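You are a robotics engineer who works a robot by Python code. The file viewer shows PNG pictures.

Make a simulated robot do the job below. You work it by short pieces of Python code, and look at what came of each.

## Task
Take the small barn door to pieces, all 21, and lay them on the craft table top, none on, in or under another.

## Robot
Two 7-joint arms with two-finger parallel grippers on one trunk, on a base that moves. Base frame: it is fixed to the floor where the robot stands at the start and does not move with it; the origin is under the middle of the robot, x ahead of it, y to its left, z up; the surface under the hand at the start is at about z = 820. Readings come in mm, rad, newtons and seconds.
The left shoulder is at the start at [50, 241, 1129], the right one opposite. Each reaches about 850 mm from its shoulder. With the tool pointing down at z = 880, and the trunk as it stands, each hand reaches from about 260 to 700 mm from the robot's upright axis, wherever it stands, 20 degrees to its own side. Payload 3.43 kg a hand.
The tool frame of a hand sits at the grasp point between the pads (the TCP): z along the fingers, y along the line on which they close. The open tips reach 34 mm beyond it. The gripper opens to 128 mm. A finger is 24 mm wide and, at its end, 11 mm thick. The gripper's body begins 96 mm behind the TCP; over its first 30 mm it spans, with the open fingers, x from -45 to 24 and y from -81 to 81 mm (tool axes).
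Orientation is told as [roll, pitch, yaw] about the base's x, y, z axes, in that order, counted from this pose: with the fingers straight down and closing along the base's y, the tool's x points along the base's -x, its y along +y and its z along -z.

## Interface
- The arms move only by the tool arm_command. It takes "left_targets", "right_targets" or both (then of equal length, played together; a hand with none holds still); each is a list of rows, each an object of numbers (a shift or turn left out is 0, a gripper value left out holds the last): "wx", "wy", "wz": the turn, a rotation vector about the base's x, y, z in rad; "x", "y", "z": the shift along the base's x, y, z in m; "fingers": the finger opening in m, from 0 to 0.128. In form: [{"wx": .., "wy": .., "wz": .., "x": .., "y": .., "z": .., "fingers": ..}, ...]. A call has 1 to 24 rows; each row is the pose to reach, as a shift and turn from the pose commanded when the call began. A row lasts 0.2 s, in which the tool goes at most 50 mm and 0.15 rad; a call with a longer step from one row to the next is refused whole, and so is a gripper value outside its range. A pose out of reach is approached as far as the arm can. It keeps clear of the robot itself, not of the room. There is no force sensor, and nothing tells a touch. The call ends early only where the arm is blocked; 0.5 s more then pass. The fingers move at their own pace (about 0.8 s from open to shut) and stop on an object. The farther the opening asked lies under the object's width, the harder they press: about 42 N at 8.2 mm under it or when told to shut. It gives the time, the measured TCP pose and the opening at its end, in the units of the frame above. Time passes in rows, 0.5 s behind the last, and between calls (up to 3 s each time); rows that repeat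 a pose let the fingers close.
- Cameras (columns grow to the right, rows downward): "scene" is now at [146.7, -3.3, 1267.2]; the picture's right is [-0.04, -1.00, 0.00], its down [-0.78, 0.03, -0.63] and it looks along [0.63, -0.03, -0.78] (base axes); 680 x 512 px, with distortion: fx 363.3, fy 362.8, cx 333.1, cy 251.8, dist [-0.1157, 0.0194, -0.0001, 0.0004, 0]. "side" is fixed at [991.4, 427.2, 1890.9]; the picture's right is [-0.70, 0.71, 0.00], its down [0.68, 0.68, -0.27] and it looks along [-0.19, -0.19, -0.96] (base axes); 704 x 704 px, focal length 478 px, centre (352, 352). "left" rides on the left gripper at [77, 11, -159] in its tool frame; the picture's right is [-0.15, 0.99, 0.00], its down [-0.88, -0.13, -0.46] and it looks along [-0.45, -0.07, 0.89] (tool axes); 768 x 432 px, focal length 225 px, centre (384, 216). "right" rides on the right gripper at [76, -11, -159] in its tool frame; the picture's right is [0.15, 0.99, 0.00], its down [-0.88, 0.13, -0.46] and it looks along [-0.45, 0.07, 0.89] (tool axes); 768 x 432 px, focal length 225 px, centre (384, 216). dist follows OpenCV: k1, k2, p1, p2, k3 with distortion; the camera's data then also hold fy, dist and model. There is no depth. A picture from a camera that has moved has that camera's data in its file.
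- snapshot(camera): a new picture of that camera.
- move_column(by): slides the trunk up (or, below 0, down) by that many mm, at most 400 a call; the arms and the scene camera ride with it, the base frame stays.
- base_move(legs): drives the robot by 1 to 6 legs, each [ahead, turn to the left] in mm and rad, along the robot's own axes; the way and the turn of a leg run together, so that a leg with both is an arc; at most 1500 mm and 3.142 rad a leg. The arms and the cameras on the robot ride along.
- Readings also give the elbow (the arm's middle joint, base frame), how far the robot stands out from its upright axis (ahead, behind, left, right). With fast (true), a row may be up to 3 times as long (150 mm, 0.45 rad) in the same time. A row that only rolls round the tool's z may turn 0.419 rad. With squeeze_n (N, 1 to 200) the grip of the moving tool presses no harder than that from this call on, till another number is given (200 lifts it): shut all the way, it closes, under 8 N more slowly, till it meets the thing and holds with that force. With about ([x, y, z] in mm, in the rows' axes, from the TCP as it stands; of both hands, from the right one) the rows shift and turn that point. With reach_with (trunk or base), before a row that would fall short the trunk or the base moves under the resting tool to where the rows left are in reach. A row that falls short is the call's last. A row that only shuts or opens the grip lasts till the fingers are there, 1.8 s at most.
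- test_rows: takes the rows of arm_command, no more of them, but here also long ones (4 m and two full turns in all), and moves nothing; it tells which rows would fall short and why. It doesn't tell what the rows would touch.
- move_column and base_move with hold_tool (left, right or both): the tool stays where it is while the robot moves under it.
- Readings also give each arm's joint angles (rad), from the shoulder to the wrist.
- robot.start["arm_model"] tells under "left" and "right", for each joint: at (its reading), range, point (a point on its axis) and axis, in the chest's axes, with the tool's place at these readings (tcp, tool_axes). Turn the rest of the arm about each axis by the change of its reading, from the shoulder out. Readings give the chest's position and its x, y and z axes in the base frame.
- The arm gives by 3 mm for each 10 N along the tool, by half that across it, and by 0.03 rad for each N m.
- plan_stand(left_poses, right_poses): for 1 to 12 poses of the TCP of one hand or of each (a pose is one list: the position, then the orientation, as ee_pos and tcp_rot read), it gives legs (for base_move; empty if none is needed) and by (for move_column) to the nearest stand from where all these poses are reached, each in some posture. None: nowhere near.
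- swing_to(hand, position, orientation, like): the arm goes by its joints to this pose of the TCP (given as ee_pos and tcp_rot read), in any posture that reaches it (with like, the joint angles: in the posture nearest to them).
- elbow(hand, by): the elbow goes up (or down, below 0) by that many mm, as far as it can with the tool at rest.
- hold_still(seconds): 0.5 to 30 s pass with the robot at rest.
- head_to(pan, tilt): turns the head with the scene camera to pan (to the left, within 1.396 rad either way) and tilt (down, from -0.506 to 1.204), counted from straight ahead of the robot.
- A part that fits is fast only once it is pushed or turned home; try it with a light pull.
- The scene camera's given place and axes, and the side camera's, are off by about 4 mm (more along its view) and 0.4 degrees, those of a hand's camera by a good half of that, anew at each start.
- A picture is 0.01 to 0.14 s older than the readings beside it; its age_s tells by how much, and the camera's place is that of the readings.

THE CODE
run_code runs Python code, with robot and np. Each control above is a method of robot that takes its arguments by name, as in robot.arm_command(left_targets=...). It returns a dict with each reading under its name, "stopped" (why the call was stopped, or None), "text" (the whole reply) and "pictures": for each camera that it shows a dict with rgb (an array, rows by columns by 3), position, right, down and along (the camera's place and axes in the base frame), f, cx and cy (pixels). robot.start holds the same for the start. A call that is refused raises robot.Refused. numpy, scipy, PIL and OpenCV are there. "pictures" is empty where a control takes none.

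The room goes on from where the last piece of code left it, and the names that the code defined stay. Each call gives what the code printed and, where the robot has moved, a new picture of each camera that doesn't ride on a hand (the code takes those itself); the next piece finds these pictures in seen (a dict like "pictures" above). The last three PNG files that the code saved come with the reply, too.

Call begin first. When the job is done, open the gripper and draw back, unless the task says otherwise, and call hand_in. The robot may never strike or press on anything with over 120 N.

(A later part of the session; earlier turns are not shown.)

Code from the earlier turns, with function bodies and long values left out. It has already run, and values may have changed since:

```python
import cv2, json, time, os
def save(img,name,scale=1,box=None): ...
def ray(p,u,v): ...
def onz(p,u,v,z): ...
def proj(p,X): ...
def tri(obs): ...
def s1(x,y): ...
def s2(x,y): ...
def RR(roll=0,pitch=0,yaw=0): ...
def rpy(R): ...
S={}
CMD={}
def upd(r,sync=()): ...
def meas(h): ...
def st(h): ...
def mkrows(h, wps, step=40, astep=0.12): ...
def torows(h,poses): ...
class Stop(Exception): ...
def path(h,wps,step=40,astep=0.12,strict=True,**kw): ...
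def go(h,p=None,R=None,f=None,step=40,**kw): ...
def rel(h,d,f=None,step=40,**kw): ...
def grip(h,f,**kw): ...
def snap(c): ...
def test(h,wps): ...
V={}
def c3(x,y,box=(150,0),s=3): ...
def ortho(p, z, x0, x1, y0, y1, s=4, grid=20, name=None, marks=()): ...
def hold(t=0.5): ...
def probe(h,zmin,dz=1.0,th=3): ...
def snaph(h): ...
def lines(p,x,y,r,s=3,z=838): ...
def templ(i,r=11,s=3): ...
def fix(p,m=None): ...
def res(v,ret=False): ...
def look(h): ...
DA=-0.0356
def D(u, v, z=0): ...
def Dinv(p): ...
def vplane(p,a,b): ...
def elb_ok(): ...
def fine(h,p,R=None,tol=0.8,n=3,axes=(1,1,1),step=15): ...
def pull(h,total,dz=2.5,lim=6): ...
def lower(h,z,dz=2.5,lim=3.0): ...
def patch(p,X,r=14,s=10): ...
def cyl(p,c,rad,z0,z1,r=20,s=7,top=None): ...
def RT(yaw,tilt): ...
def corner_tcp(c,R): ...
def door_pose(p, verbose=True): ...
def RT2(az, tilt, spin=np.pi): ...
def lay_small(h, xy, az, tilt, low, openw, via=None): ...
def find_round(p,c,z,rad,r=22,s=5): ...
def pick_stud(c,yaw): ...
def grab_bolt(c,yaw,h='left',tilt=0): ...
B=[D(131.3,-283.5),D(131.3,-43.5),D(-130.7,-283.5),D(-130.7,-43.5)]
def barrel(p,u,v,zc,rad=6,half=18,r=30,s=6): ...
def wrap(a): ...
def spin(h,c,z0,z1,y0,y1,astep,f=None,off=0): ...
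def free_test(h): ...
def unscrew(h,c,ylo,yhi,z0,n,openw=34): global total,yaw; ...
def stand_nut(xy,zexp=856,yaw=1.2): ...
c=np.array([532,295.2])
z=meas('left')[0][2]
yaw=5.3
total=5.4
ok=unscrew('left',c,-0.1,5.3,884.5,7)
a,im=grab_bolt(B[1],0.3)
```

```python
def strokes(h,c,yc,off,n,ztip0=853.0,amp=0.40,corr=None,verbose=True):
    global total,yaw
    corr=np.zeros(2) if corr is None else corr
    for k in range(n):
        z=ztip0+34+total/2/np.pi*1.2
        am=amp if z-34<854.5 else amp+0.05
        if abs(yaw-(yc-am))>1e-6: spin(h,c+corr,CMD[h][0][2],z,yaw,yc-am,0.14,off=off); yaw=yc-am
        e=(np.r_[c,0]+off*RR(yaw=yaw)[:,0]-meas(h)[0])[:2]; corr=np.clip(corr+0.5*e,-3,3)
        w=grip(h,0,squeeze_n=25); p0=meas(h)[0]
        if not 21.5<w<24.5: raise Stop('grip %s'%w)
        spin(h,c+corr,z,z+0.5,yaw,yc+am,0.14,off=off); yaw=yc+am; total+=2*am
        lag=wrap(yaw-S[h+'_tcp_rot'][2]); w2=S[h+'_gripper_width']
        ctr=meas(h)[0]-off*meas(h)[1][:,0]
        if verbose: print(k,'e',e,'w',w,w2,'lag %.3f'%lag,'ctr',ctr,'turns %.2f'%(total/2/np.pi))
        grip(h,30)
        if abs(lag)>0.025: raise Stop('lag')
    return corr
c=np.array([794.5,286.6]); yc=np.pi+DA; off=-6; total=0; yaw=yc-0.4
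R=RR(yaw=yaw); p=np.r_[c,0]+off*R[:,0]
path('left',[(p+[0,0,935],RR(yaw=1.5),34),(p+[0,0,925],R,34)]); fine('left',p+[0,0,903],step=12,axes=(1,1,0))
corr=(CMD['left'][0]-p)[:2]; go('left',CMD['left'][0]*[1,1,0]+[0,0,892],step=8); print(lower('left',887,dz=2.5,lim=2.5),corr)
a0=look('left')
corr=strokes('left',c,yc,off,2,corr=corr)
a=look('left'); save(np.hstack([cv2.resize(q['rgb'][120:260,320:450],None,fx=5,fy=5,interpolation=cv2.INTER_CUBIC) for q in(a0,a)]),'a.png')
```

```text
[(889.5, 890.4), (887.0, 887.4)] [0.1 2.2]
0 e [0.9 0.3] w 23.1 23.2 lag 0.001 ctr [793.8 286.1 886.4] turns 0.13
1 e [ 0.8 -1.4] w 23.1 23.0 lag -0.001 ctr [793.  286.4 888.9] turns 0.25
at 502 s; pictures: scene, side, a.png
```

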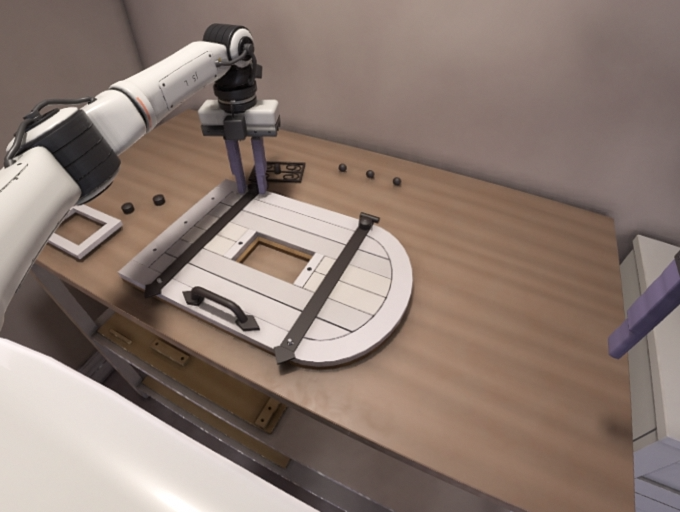

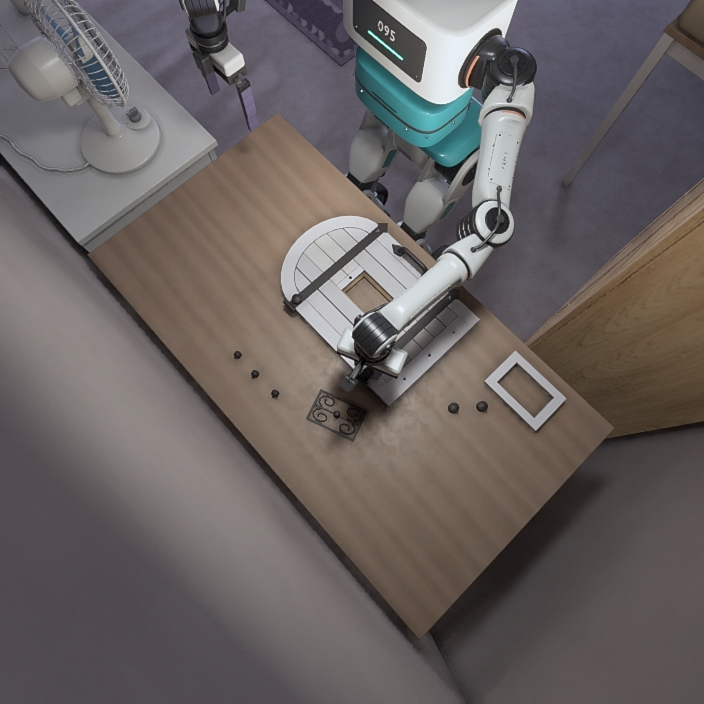

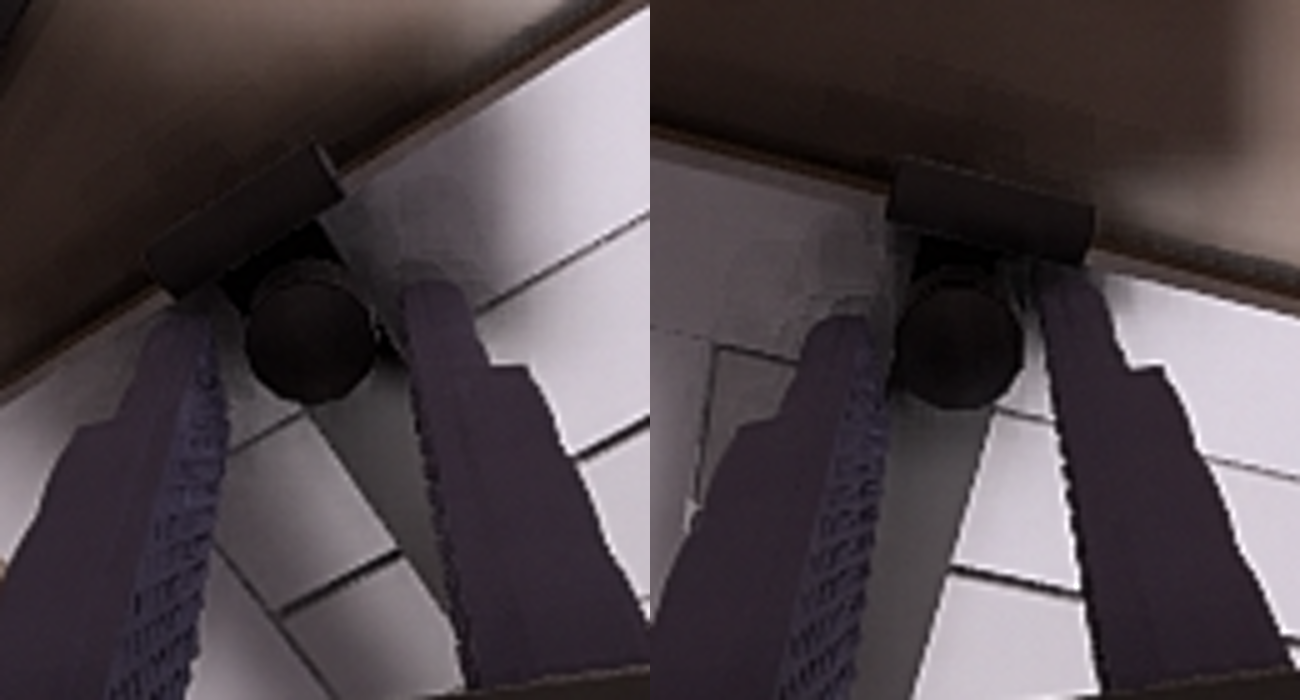

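```python
t0=time.time()
corr=strokes('left',c,yc,off,20,corr=corr); print(time.time()-t0)
a=look('left'); save(np.hstack([cv2.resize(q['rgb'][120:260,320:450],None,fx=5,fy=5,interpolation=cv2.INTER_CUBIC) for q in(a0,a)]),'a.png')
```

```text
0 e [-0.3 -0.7] w 23.0 22.8 lag -0.006 ctr [794.4 286.9 887.9] turns 0.38
1 e [0.8 1.6] w 23.0 23.0 lag -0.003 ctr [794. 286. 888.] turns 0.51
2 e [-1.4 -0.4] w 23.3 23.3 lag -0.002 ctr [794.3 285.6 886.5] turns 0.64
3 e [ 0.4 -1.2] w 22.8 22.8 lag -0.002 ctr [794.8 286.1 887.7] turns 0.76
4 e [-0.8  0.5] w 22.9 23.1 lag -0.005 ctr [794.9 286.7 888.7] turns 0.89
5 e [0.4 0.1] w 22.9 22.8 lag -0.002 ctr [793.4 285.7 890. ] turns 1.02
6 e [ 2.4 -0.3] w 22.9 22.9 lag 0.004 ctr [794.7 285.6 890. ] turns 1.15
7 e [-2.8  0.9] w 22.9 22.9 lag 0.001 ctr [795.6 287.6 889.7] turns 1.27
8 e [ 1.2 -1.8] w 23.4 23.3 lag -0.002 ctr [793.7 285.8 888.6] turns 1.42
9 e [0.8 1. ] w 23.3 23.3 lag -0.002 ctr [794.3 287.4 889. ] turns 1.56
10 e [-1.2 -0.8] w 23.0 23.0 lag -0.004 ctr [794.9 285.8 889.3] turns 1.70
11 e [-0.2  0.9] w 23.0 22.9 lag -0.004 ctr [794.4 287.7 889.1] turns 1.85
12 e [-0.   0.9] w 23.2 23.2 lag 0.002 ctr [794.1 286.9 889.4] turns 1.99
13 e [ 0.7 -0.9] w 23.0 22.7 lag 0.001 ctr [794.2 286.2 890.5] turns 2.13
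14 e [0.2 0.6] w 22.8 22.8 lag -0.006 ctr [793.7 286.6 890.6] turns 2.28
15 e [-0.2 -1. ] w 22.9 22.9 lag -0.004 ctr [794.9 288.  891.5] turns 2.42
16 e [-0.8  1.3] w 23.0 22.9 lag -0.002 ctr [794.4 286.8 891.3] turns 2.56
17 e [ 0.1 -0.1] w 23.1 23.0 lag 0.004 ctr [793.5 287.3 891.7] turns 2.71
18 e [0.9 1.4] w 22.9 22.9 lag 0.002 ctr [793.3 285.6 890.1] turns 2.85
19 e [1.2 0.7] w 23.4 23.4 lag 0.005 ctr [794.9 287.2 891. ] turns 2.99
170.08017492294312
at 608 s; pictures: scene, side, a.png
```

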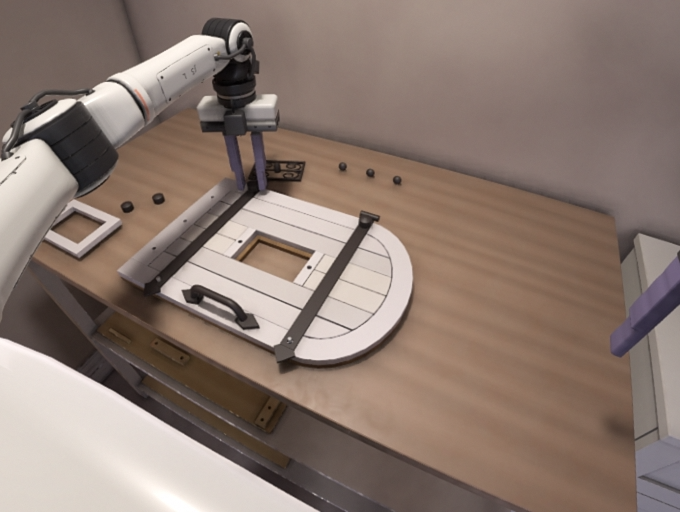

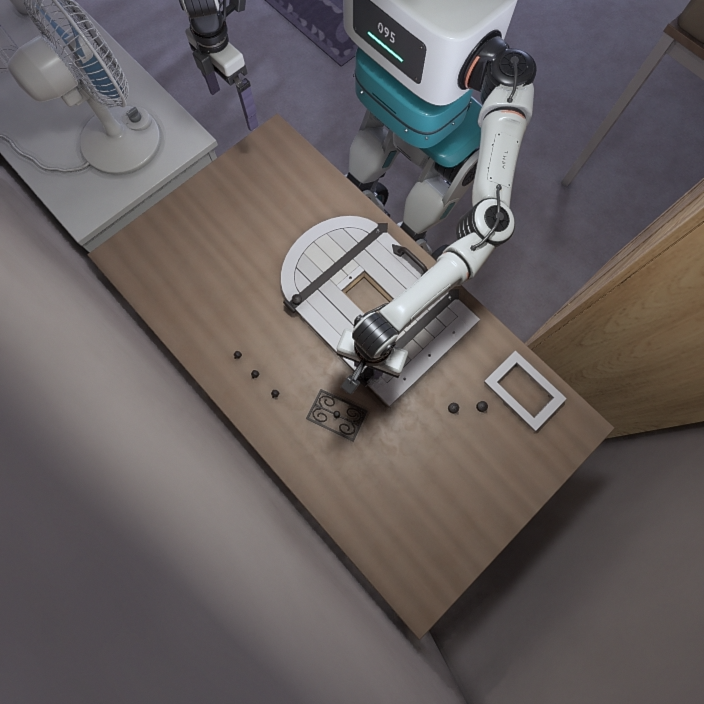

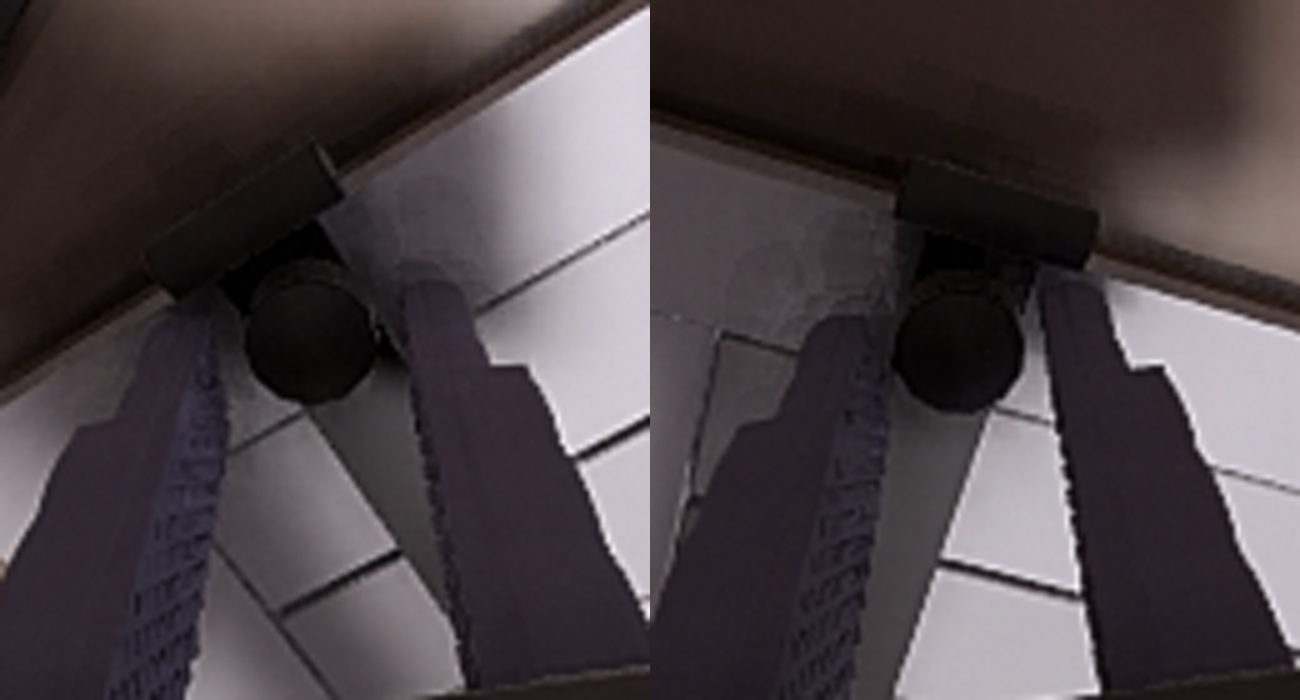

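```python
def finish_nut(h,c,ylo,yhi,corr,n=3,zg=892.6):
    global yaw,total
    for k in range(n):
        go(h,[*(c+corr),zg+3],f=34); spin(h,c+corr,zg+3,zg+3,yaw,ylo,0.4); yaw=ylo
        fine(h,[*c,zg],n=2,step=5)
        w=grip(h,0,squeeze_n=25); z=meas(h)[0][2]; print('grip',w,S[h+'_ee_pos'])
        if not 21.5<w<24.5: raise Stop('grip %s'%w)
        z=max(z,zg)
        spin(h,c+corr,z+0.3,z+2.3,yaw,yhi,0.14); yaw=yhi; total+=yhi-ylo; print('  rise',round(meas(h)[0][2]-z,1),S[h+'_gripper_width'])
        d=free_test(h); print('test',round(d,1),'turns',round(total/2/np.pi,2),S[h+'_gripper_width'])
        if d>=2.3 and S[h+'_gripper_width']>21.5: return True
        grip(h,34); zg+=0.5
    return False
print(finish_nut('left',c,0.35,5.75,corr))
a=look('left'); save(a['rgb'],'a.png',4,(250,100,520,280))
```

```text
grip 22.8 [792.1, 286.0, 893.5]
  rise 0.9 22.8
test 0.0 turns 3.85 22.8
grip 22.8 [793.8, 285.5, 893.9]
  rise 2.5 22.7
test 5.6 turns 4.71 22.7
True
at 640 s; pictures: scene, side, a.png
```

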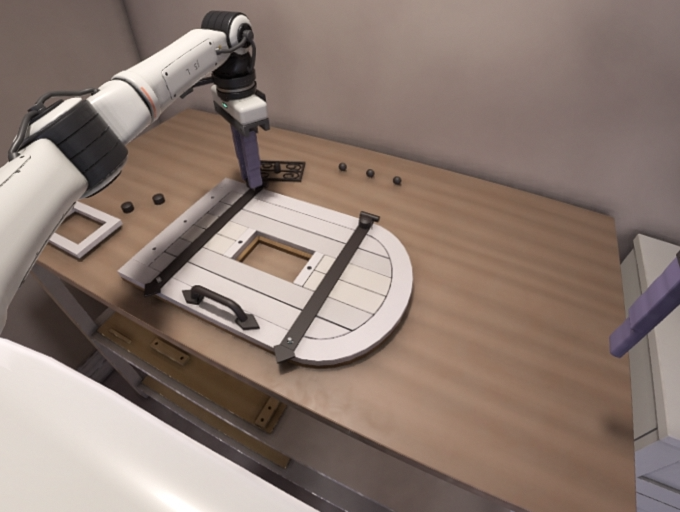

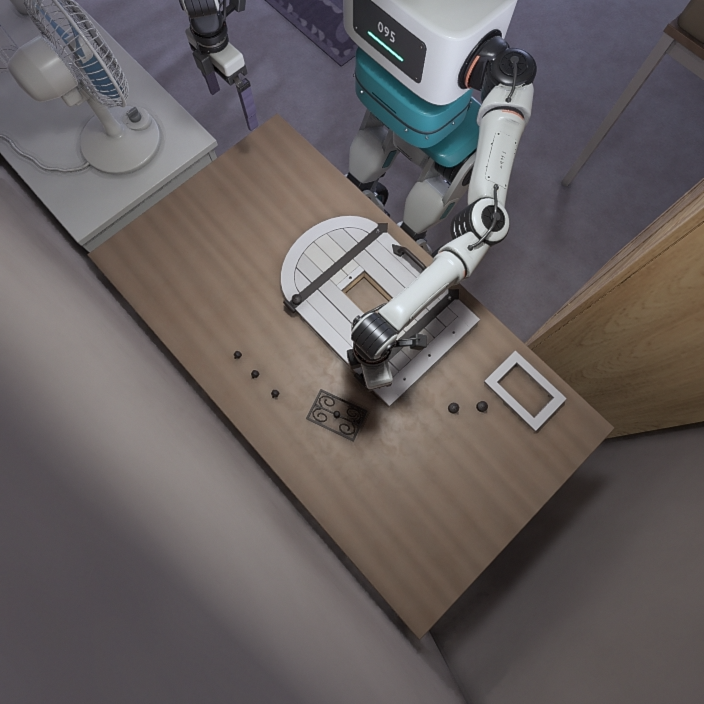

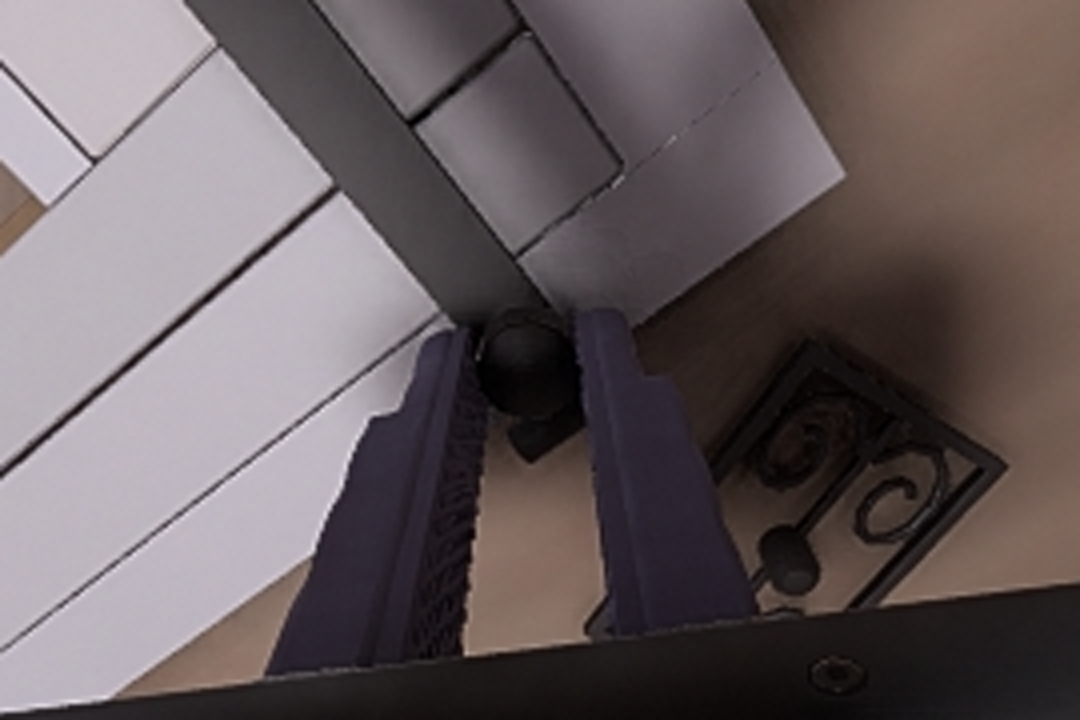

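```python
def stand_nut(xy,yaw=1.2,z0=871):
    R=RR(yaw=yaw); t=test('left',[((680,400,960),R),((*xy,925),R),((*xy,853),R)])
    if 'short' in t: raise Stop(t)
    path('left',[((690,380,950),R,None),((*xy,920),R,None)]); go('left',[*xy,z0],step=20)
    print(lower('left',853.5,dz=2,lim=2.6),st('left'),elb_ok())
    grip('left',36); rel('left',[0,0,65],step=20); a=look('left'); save(a['rgb'],'a.png',3,(200,50,600,280))
    go('left',[690,380,960])
print(pull('left',10,3.5,lim=4)); rel('left',[-10,0,50],step=16)
path('left',[((750,290,970),RR(yaw=3.8),None),((700,300,970),RR(yaw=1.8),None)])
stand_nut((662,472),0.85)
a,im=grab_bolt(B[0],0.0); save(im,'b.png',2); print(B[0])
ortho(a,860,750,840,0,100,8,name='c.png',marks=[B[0]]);
```

```text
[(2.4, 2.5, 22.7), (5.9, 6.5, 22.7), (9.4, 10.0, 22.7), (12.9, 12.9, 22.7)]
[(869.0, 870.5), (867.0, 867.7), (865.0, 866.2), (863.0, 864.1), (861.0, 861.6), (859.0, 861.4), (857.0, 861.4)] left: pos [660.9, 470.6, 861.4] rot [0.002, -0.004, 0.852] w 22.7 elbow [374.8, 386.1, 1095.9] q [1.3, 1.19, -1.24, 0.95, -1.7, 1.58, -2.51] t 659.0 stop None 106
left: pos [786.2, 45.3, 933.7] rot [0.003, -0.003, 0.002] w 50.0 elbow [530.4, 200.1, 1116.5] q [1.52, 0.39, -1.3, 0.99, -1.75, 1.75, -2.53] t 665.0 stop None 348
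[785.3  47.1   0. ]
at 665 s; pictures: scene, side, a.png, b.png, c.png
```

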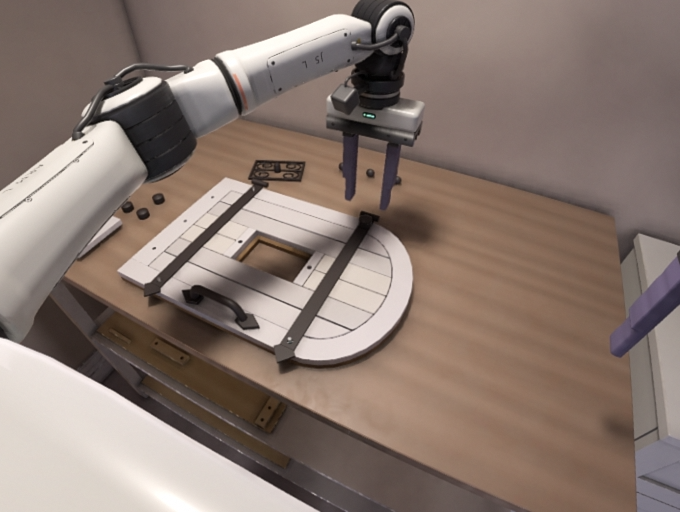

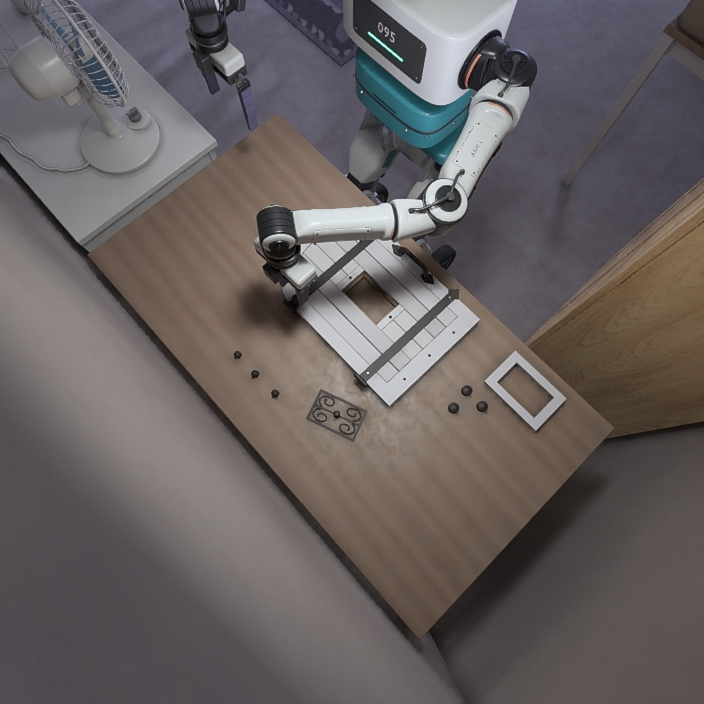

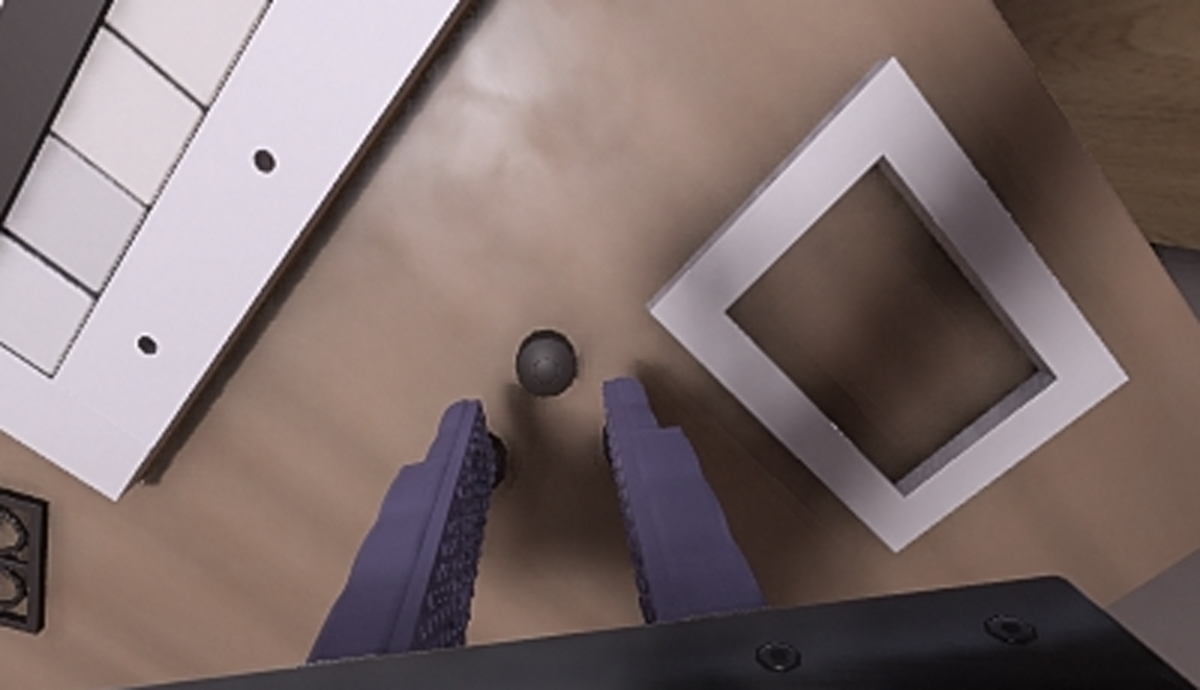

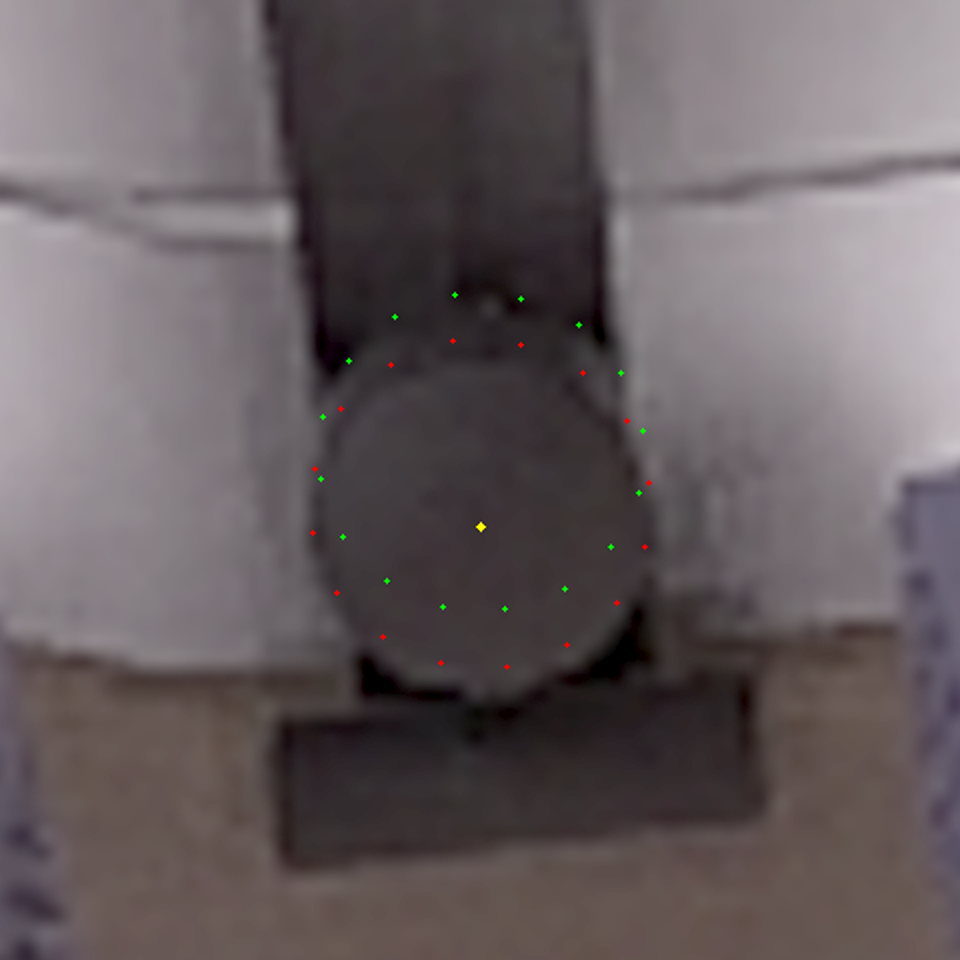

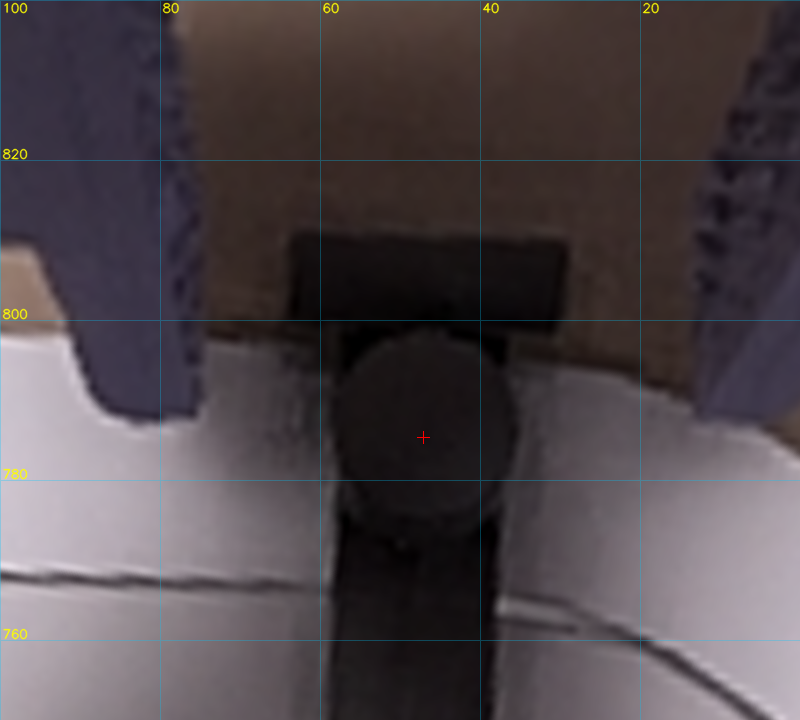

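```python
c=np.array([786.3,46.8]); yc=np.pi+DA; off=-6; total=0; yaw=yc-0.4
R=RR(yaw=yaw); p=np.r_[c,0]+off*R[:,0]
path('left',[(p+[0,0,935],RR(yaw=1.5),34),(p+[0,0,925],R,34)]); fine('left',p+[0,0,903],step=12,axes=(1,1,0))
corr=(CMD['left'][0]-p)[:2]; go('left',CMD['left'][0]*[1,1,0]+[0,0,892],step=8); print(lower('left',887,dz=2.5,lim=2.5),corr)
a0=look('left')
corr=strokes('left',c,yc,off,19,corr=corr)
a=look('left'); save(np.hstack([cv2.resize(q['rgb'][120:260,320:450],None,fx=5,fy=5,interpolation=cv2.INTER_CUBIC) for q in(a0,a)]),'a.png')
```

```text
[(889.5, 890.3), (887.0, 887.5)] [-0.1  1.7]
0 e [-0.3  0.7] w 23.1 23.0 lag 0.001 ctr [784.8  46.3 886.9] turns 0.13
1 e [ 0.9 -1.6] w 23.1 23.1 lag -0.002 ctr [784.6  44.2 888.9] turns 0.25
2 e [1.4 2.1] w 22.8 23.1 lag -0.001 ctr [785.6  46.6 888.2] turns 0.38
3 e [-0.8 -1.6] w 22.7 22.7 lag 0.002 ctr [786.1  46.6 888.5] turns 0.51
4 e [0.1 0.5] w 23.0 23.1 lag -0.004 ctr [785.7  47.2 889. ] turns 0.64
5 e [-0.2 -1.2] w 22.9 22.8 lag -0.003 ctr [786.   46.2 888. ] turns 0.76
6 e [0.1 0.3] w 23.4 23.2 lag -0.006 ctr [786.5  46.9 888.2] turns 0.89
7 e [ 0.3 -0.7] w 23.2 23.2 lag -0.007 ctr [787.   46.6 888.3] turns 1.02
8 e [0.3 0.3] w 22.7 22.7 lag -0.001 ctr [786.5  47.  890.2] turns 1.15
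9 e [-1.4 -0.4] w 23.1 23.0 lag -0.003 ctr [787.1  47.3 890.4] turns 1.27
10 e [0.3 0.5] w 23.0 23.0 lag 0.003 ctr [786.6  46.9 889.2] turns 1.42
11 e [0.9 0.3] w 23.0 23.0 lag -0.001 ctr [785.3  47.  890.5] turns 1.56
12 e [-2.1 -0.3] w 22.9 22.9 lag -0.006 ctr [786.2  46.8 889.7] turns 1.70
13 e [0.3 0.1] w 22.8 22.8 lag -0.006 ctr [786.9  46.6 891. ] turns 1.85
14 e [-0.   1.8] w 23.1 23.0 lag -0.003 ctr [785.3  46.5 892.5] turns 1.99
15 e [-1.3 -0.7] w 23.2 23.2 lag -0.002 ctr [784.6  46.3 892. ] turns 2.13
16 e [1.3 0.3] w 22.7 22.6 lag -0.005 ctr [786.6  47.  892.1] turns 2.28
17 e [ 0.9 -0.7] w 23.2 22.6 lag -0.005 ctr [786.   46.7 891.6] turns 2.42
18 e [ 0.8 -1. ] w 23.0 23.0 lag -0.000 ctr [786.5  47.4 892.5] turns 2.56
at 773 s; pictures: scene, side, a.png
```

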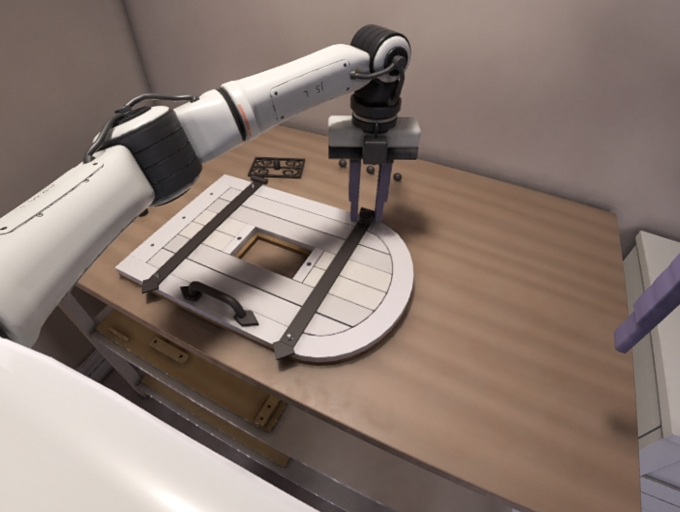

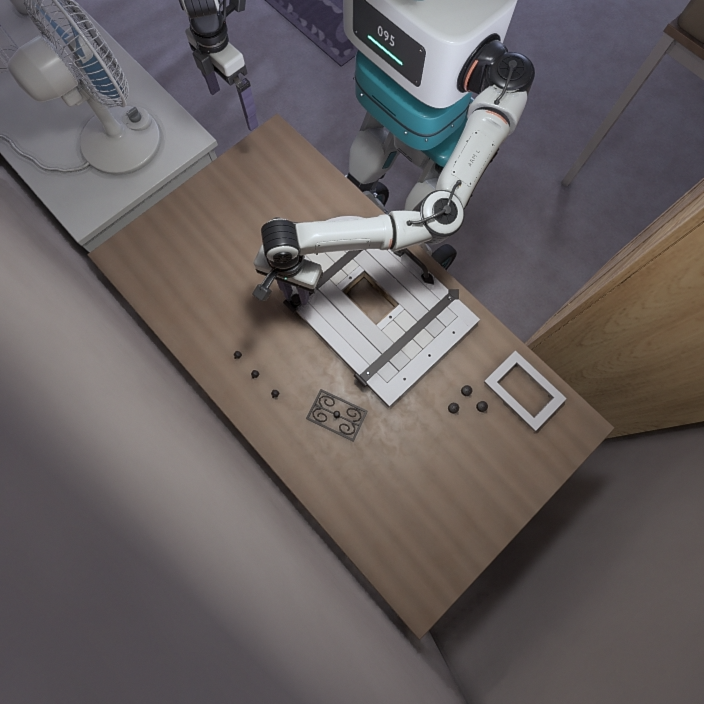

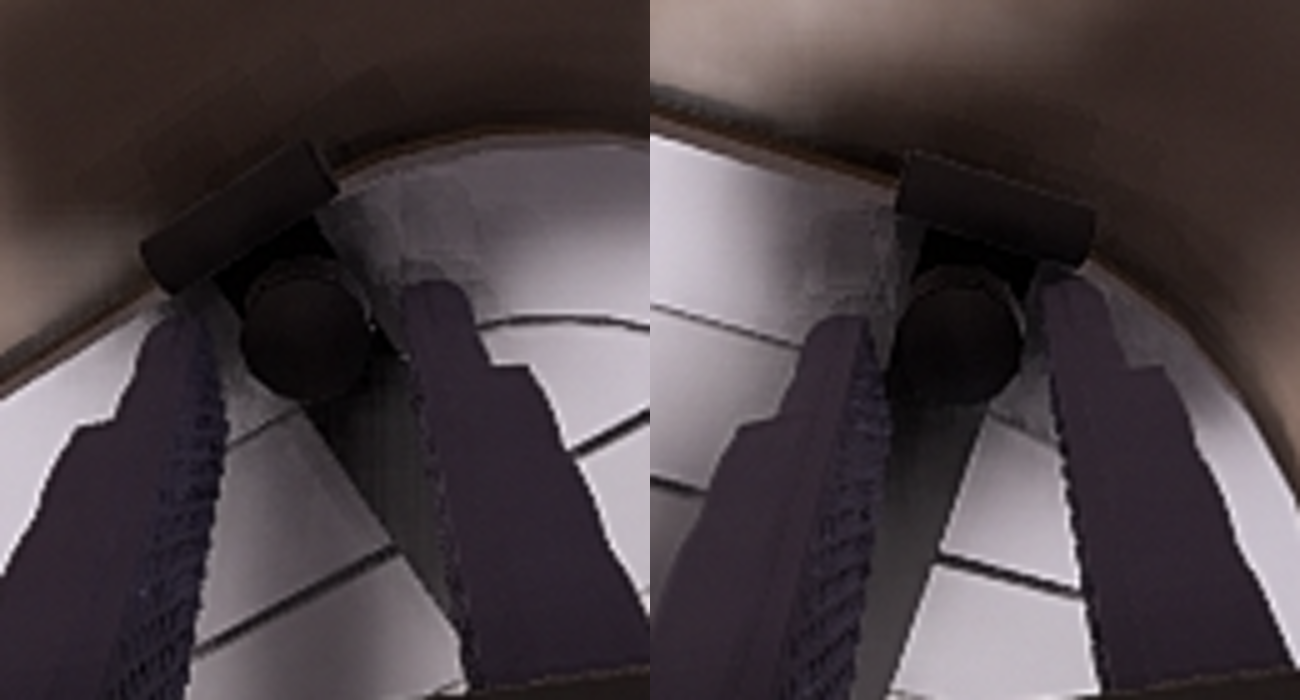

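```python
ok=finish_nut('left',c,-0.2,5.2,corr,zg=892.3); print(ok)
if ok:
    print(pull('left',10,3.5,lim=4)); rel('left',[-10,0,50],step=16)
    path('left',[((750,120,970),RR(yaw=3.5),None),((700,250,970),RR(yaw=1.8),None)])
    stand_nut((595,452),1.55)
go('left',[560,170,960],RR(yaw=np.pi/2+DA),50); hold()
a=look('left'); V['h1']=a; save(a['rgb'],'b.png',3,(200,20,600,280))
```

```text
grip 23.1 [787.9, 46.3, 893.2]
  rise 2.2 23.1
test 1.1 turns 3.42 0.2
grip 22.8 [785.6, 46.8, 891.5]
  rise 3.7 22.7
test 6.2 turns 4.28 22.7
True
[(1.8, 4.2, 22.7), (5.3, 7.2, 22.7), (8.8, 10.6, 22.7), (12.3, 13.2, 22.7)]
[(869.0, 870.7), (867.0, 868.7), (865.0, 866.5), (863.0, 864.0), (861.0, 863.3), (859.0, 861.1), (857.0, 861.0)] left: pos [594.8, 449.6, 861.0] rot [0.0, 0.004, 1.555] w 22.7 elbow [296.6, 409.8, 1112.8] q [1.32, 1.46, -1.37, 1.37, -1.58, 1.52, -1.65] t 821.6 stop None 49
at 828 s; pictures: scene, side, a.png, b.png
```

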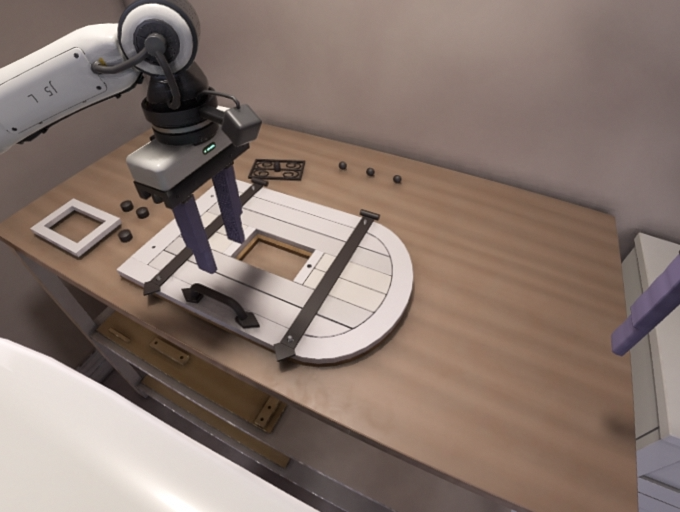

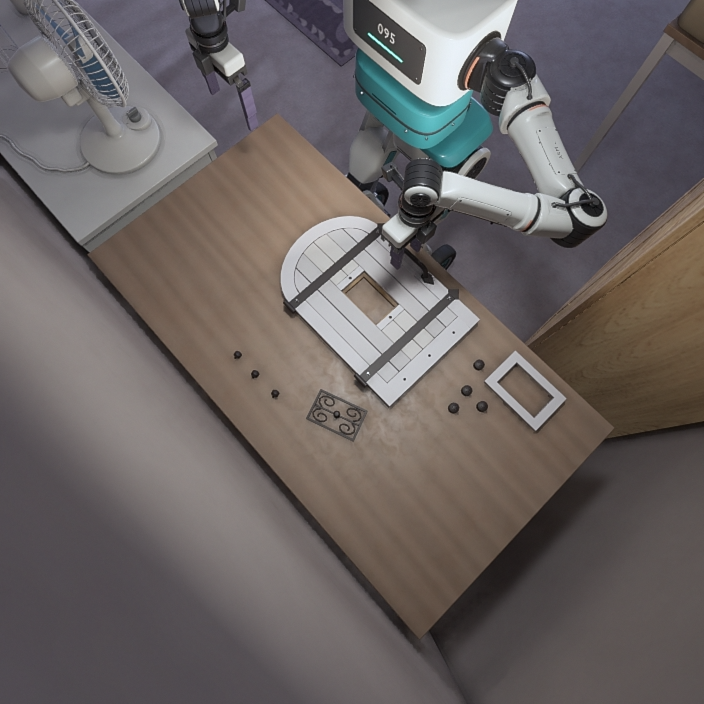

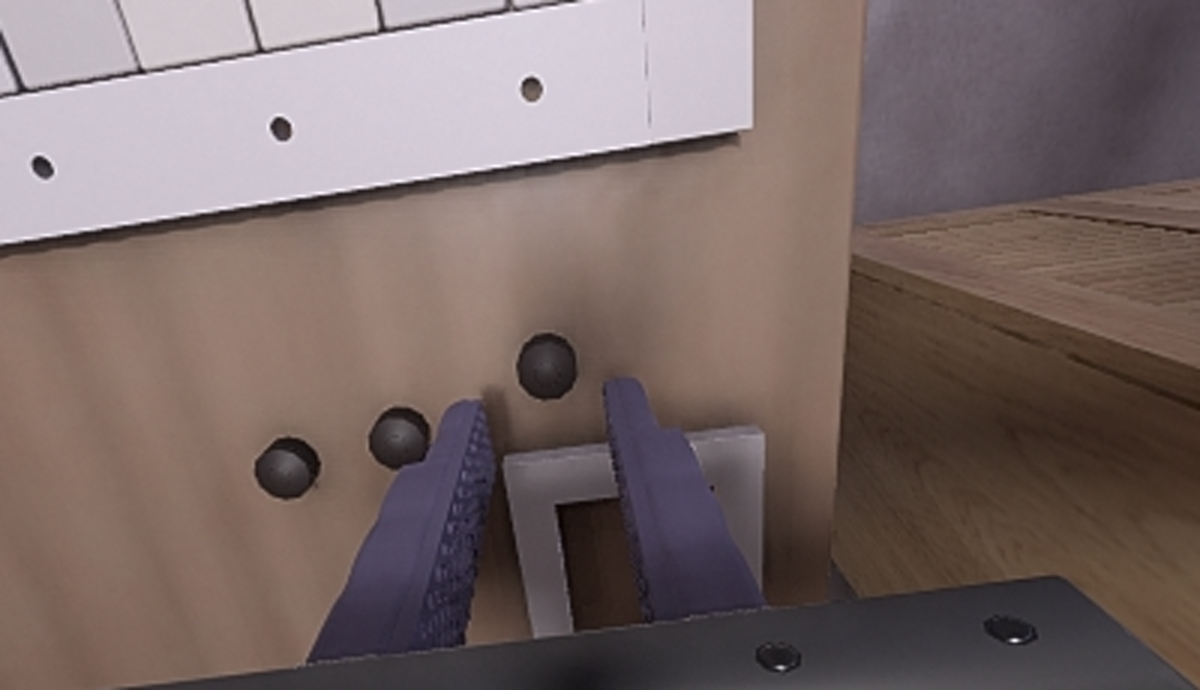

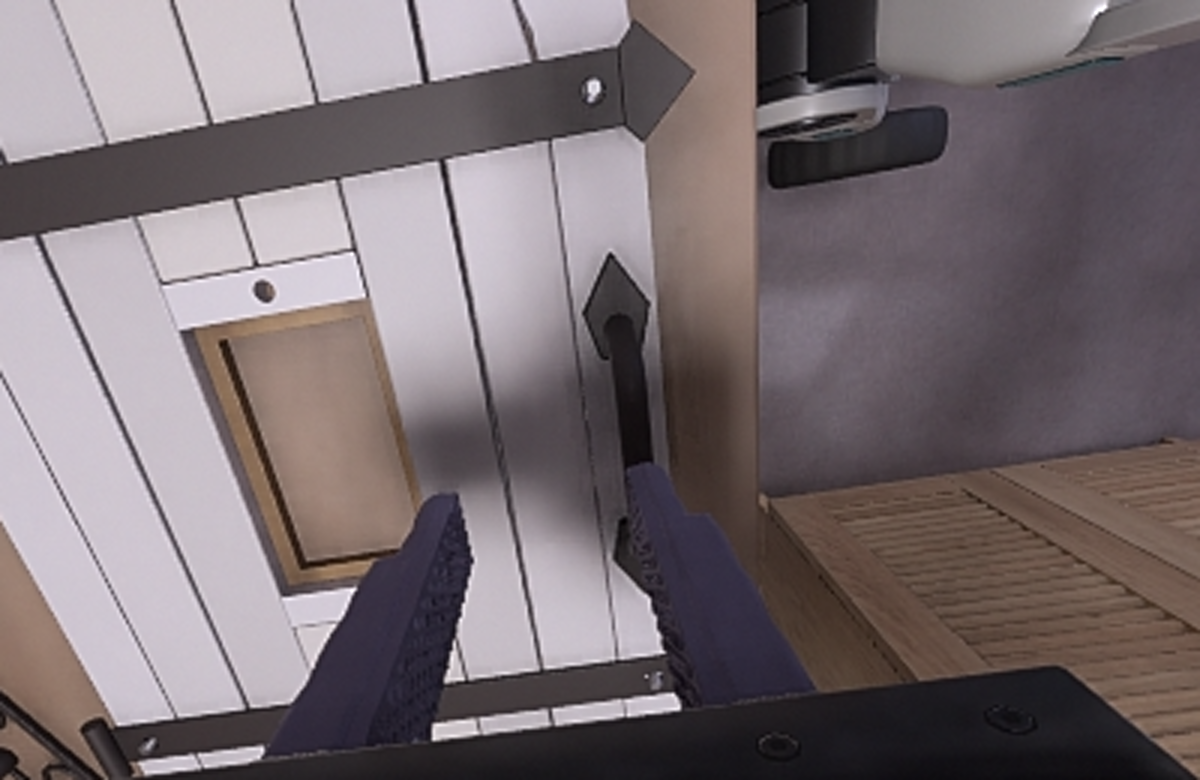

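```python
Rk=RR(yaw=np.pi+DA); c=D(14,-44.3)
go('left',[c[0],c[1],935],Rk,44); hold(); a=look('left')
ortho(a,847.7,600,760,250,340,6,name='c.png',marks=[c]); print(c)
fine('left',[c[0],c[1],890],step=15,axes=(1,1,0)); rel('left',[0,0,-7]); print(lower('left',877.3,dz=2,lim=1.8))
print(grip('left',0,squeeze_n=40),st('left'))
print(pull('left',14,3,lim=4))
b=look('scene'); save(b['rgb'],'b.png',5,(110,150,330,330))
```

```text
[676.6 290.3   0. ]
[(881.0, 884.1)]
0.0 left: pos [675.9, 290.6, 884.0] rot [0.001, 0.002, 3.106] w 0.0 elbow [388.2, 377.8, 1096.9] q [1.32, 1.13, -1.26, 1.48, -1.68, 1.64, 0.32] t 835.7 stop None
[(0.0, 2.6, 0.0), (3.0, 5.3, 0.0), (6.0, 7.5, 0.0), (9.0, 11.5, 0.0), (12.0, 14.2, 0.0), (15.0, 17.3, 0.0)]
at 839 s; pictures: scene, side, c.png, b.png
```

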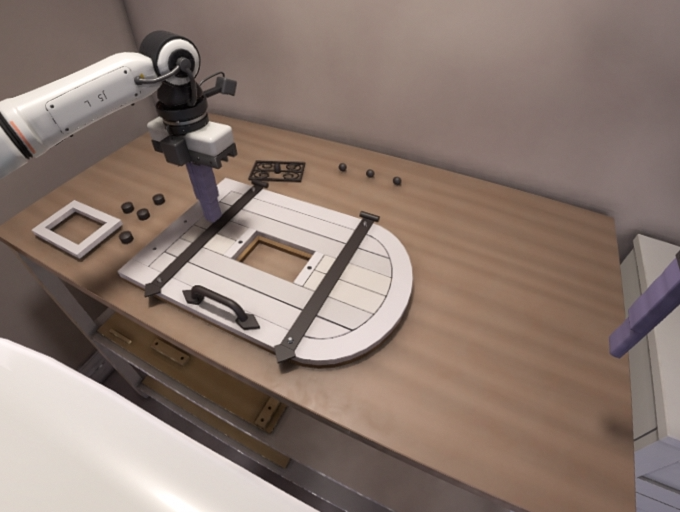

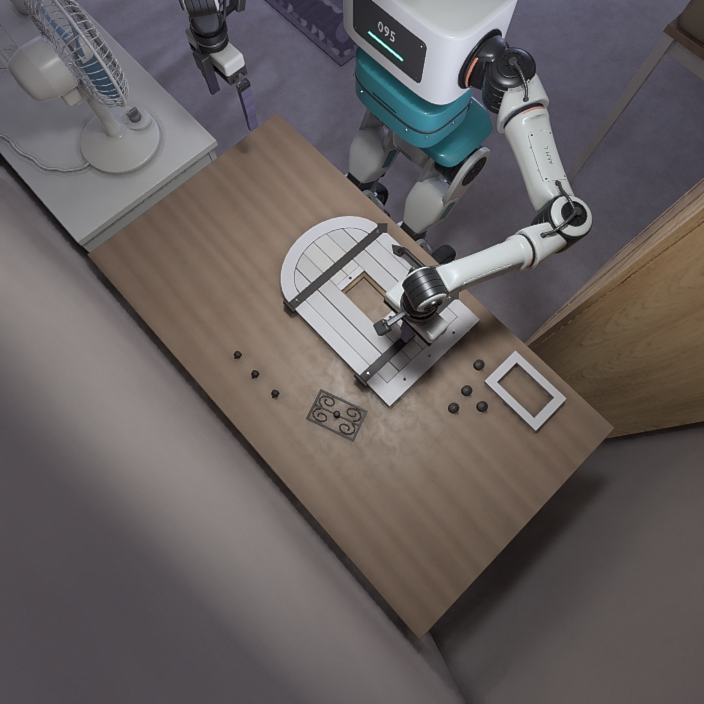

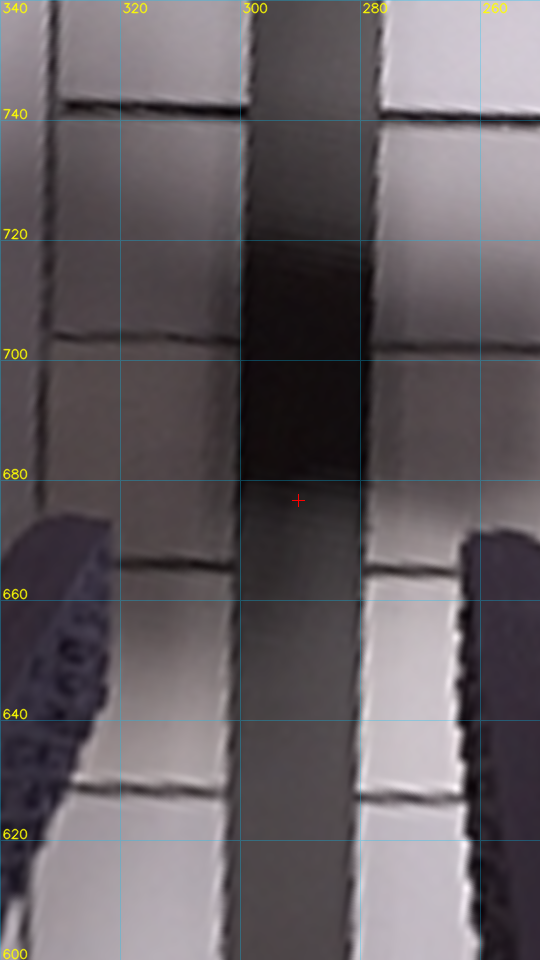

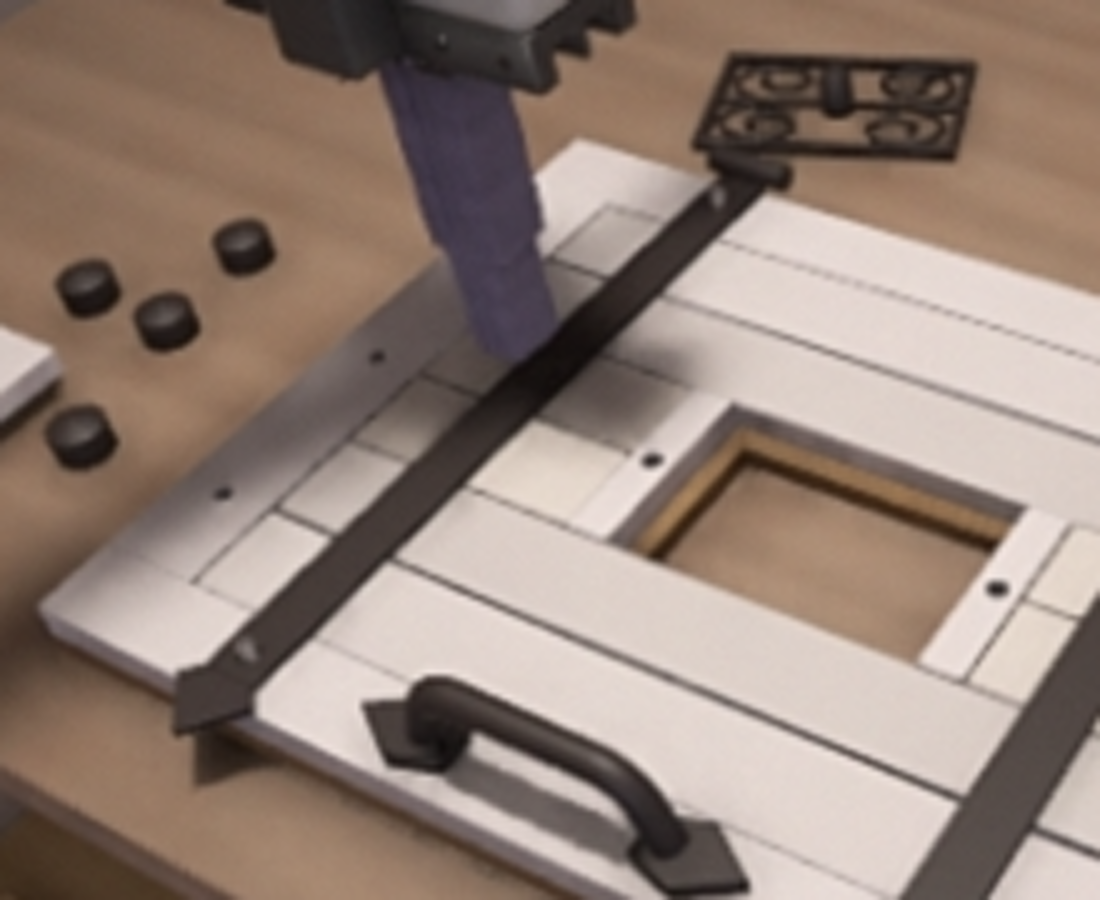

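```python
def lower(h,z,dz=2.0,lim=2.8):
    out=[]; base=max(0,min(3,meas(h)[0][2]-CMD[h][0][2]))
    while meas(h)[0][2]>z+0.5 and CMD[h][0][2]>z-6:
        rel(h,[0,0,-min(dz,max(1.2,meas(h)[0][2]-z))]); c=CMD[h][0][2]; m=meas(h)[0][2]
        out.append((round(float(c),1),round(float(m),1)))
        if m-c-base>lim and len(out)>1 and out[-2][1]-m<0.8: break
    return out
def unload(h):
    p=CMD[h][0].copy(); p[2]=max(p[2],meas(h)[0][2]-1.5); go(h,p)
grip('left',44); fine('left',[c[0],c[1],888],step=15,axes=(1,1,0)); rel('left',[0,0,-5]); print(lower('left',877.0)); unload('left')
print(grip('left',0,squeeze_n=40),st('left'))
print(pull('left',14,3,lim=4))
b=look('scene'); save(b['rgb'],'b.png',5,(110,150,330,330))
```

```text
[(881.0, 882.4), (879.0, 880.5), (877.0, 879.1), (875.0, 877.5)]
21.3 left: pos [676.7, 290.4, 877.8] rot [0.001, 0.002, 3.106] w 21.3 elbow [389.5, 376.9, 1099.1] q [1.31, 1.13, -1.26, 1.48, -1.69, 1.63, 0.32] t 844.8 stop None
[(1.2, 1.7, 21.3), (4.2, 5.5, 21.3), (7.2, 9.4, 21.3), (10.2, 11.1, 21.3), (13.2, 15.1, 21.3), (16.2, 18.1, 21.3)]
at 848 s; pictures: scene, side, b.png
```

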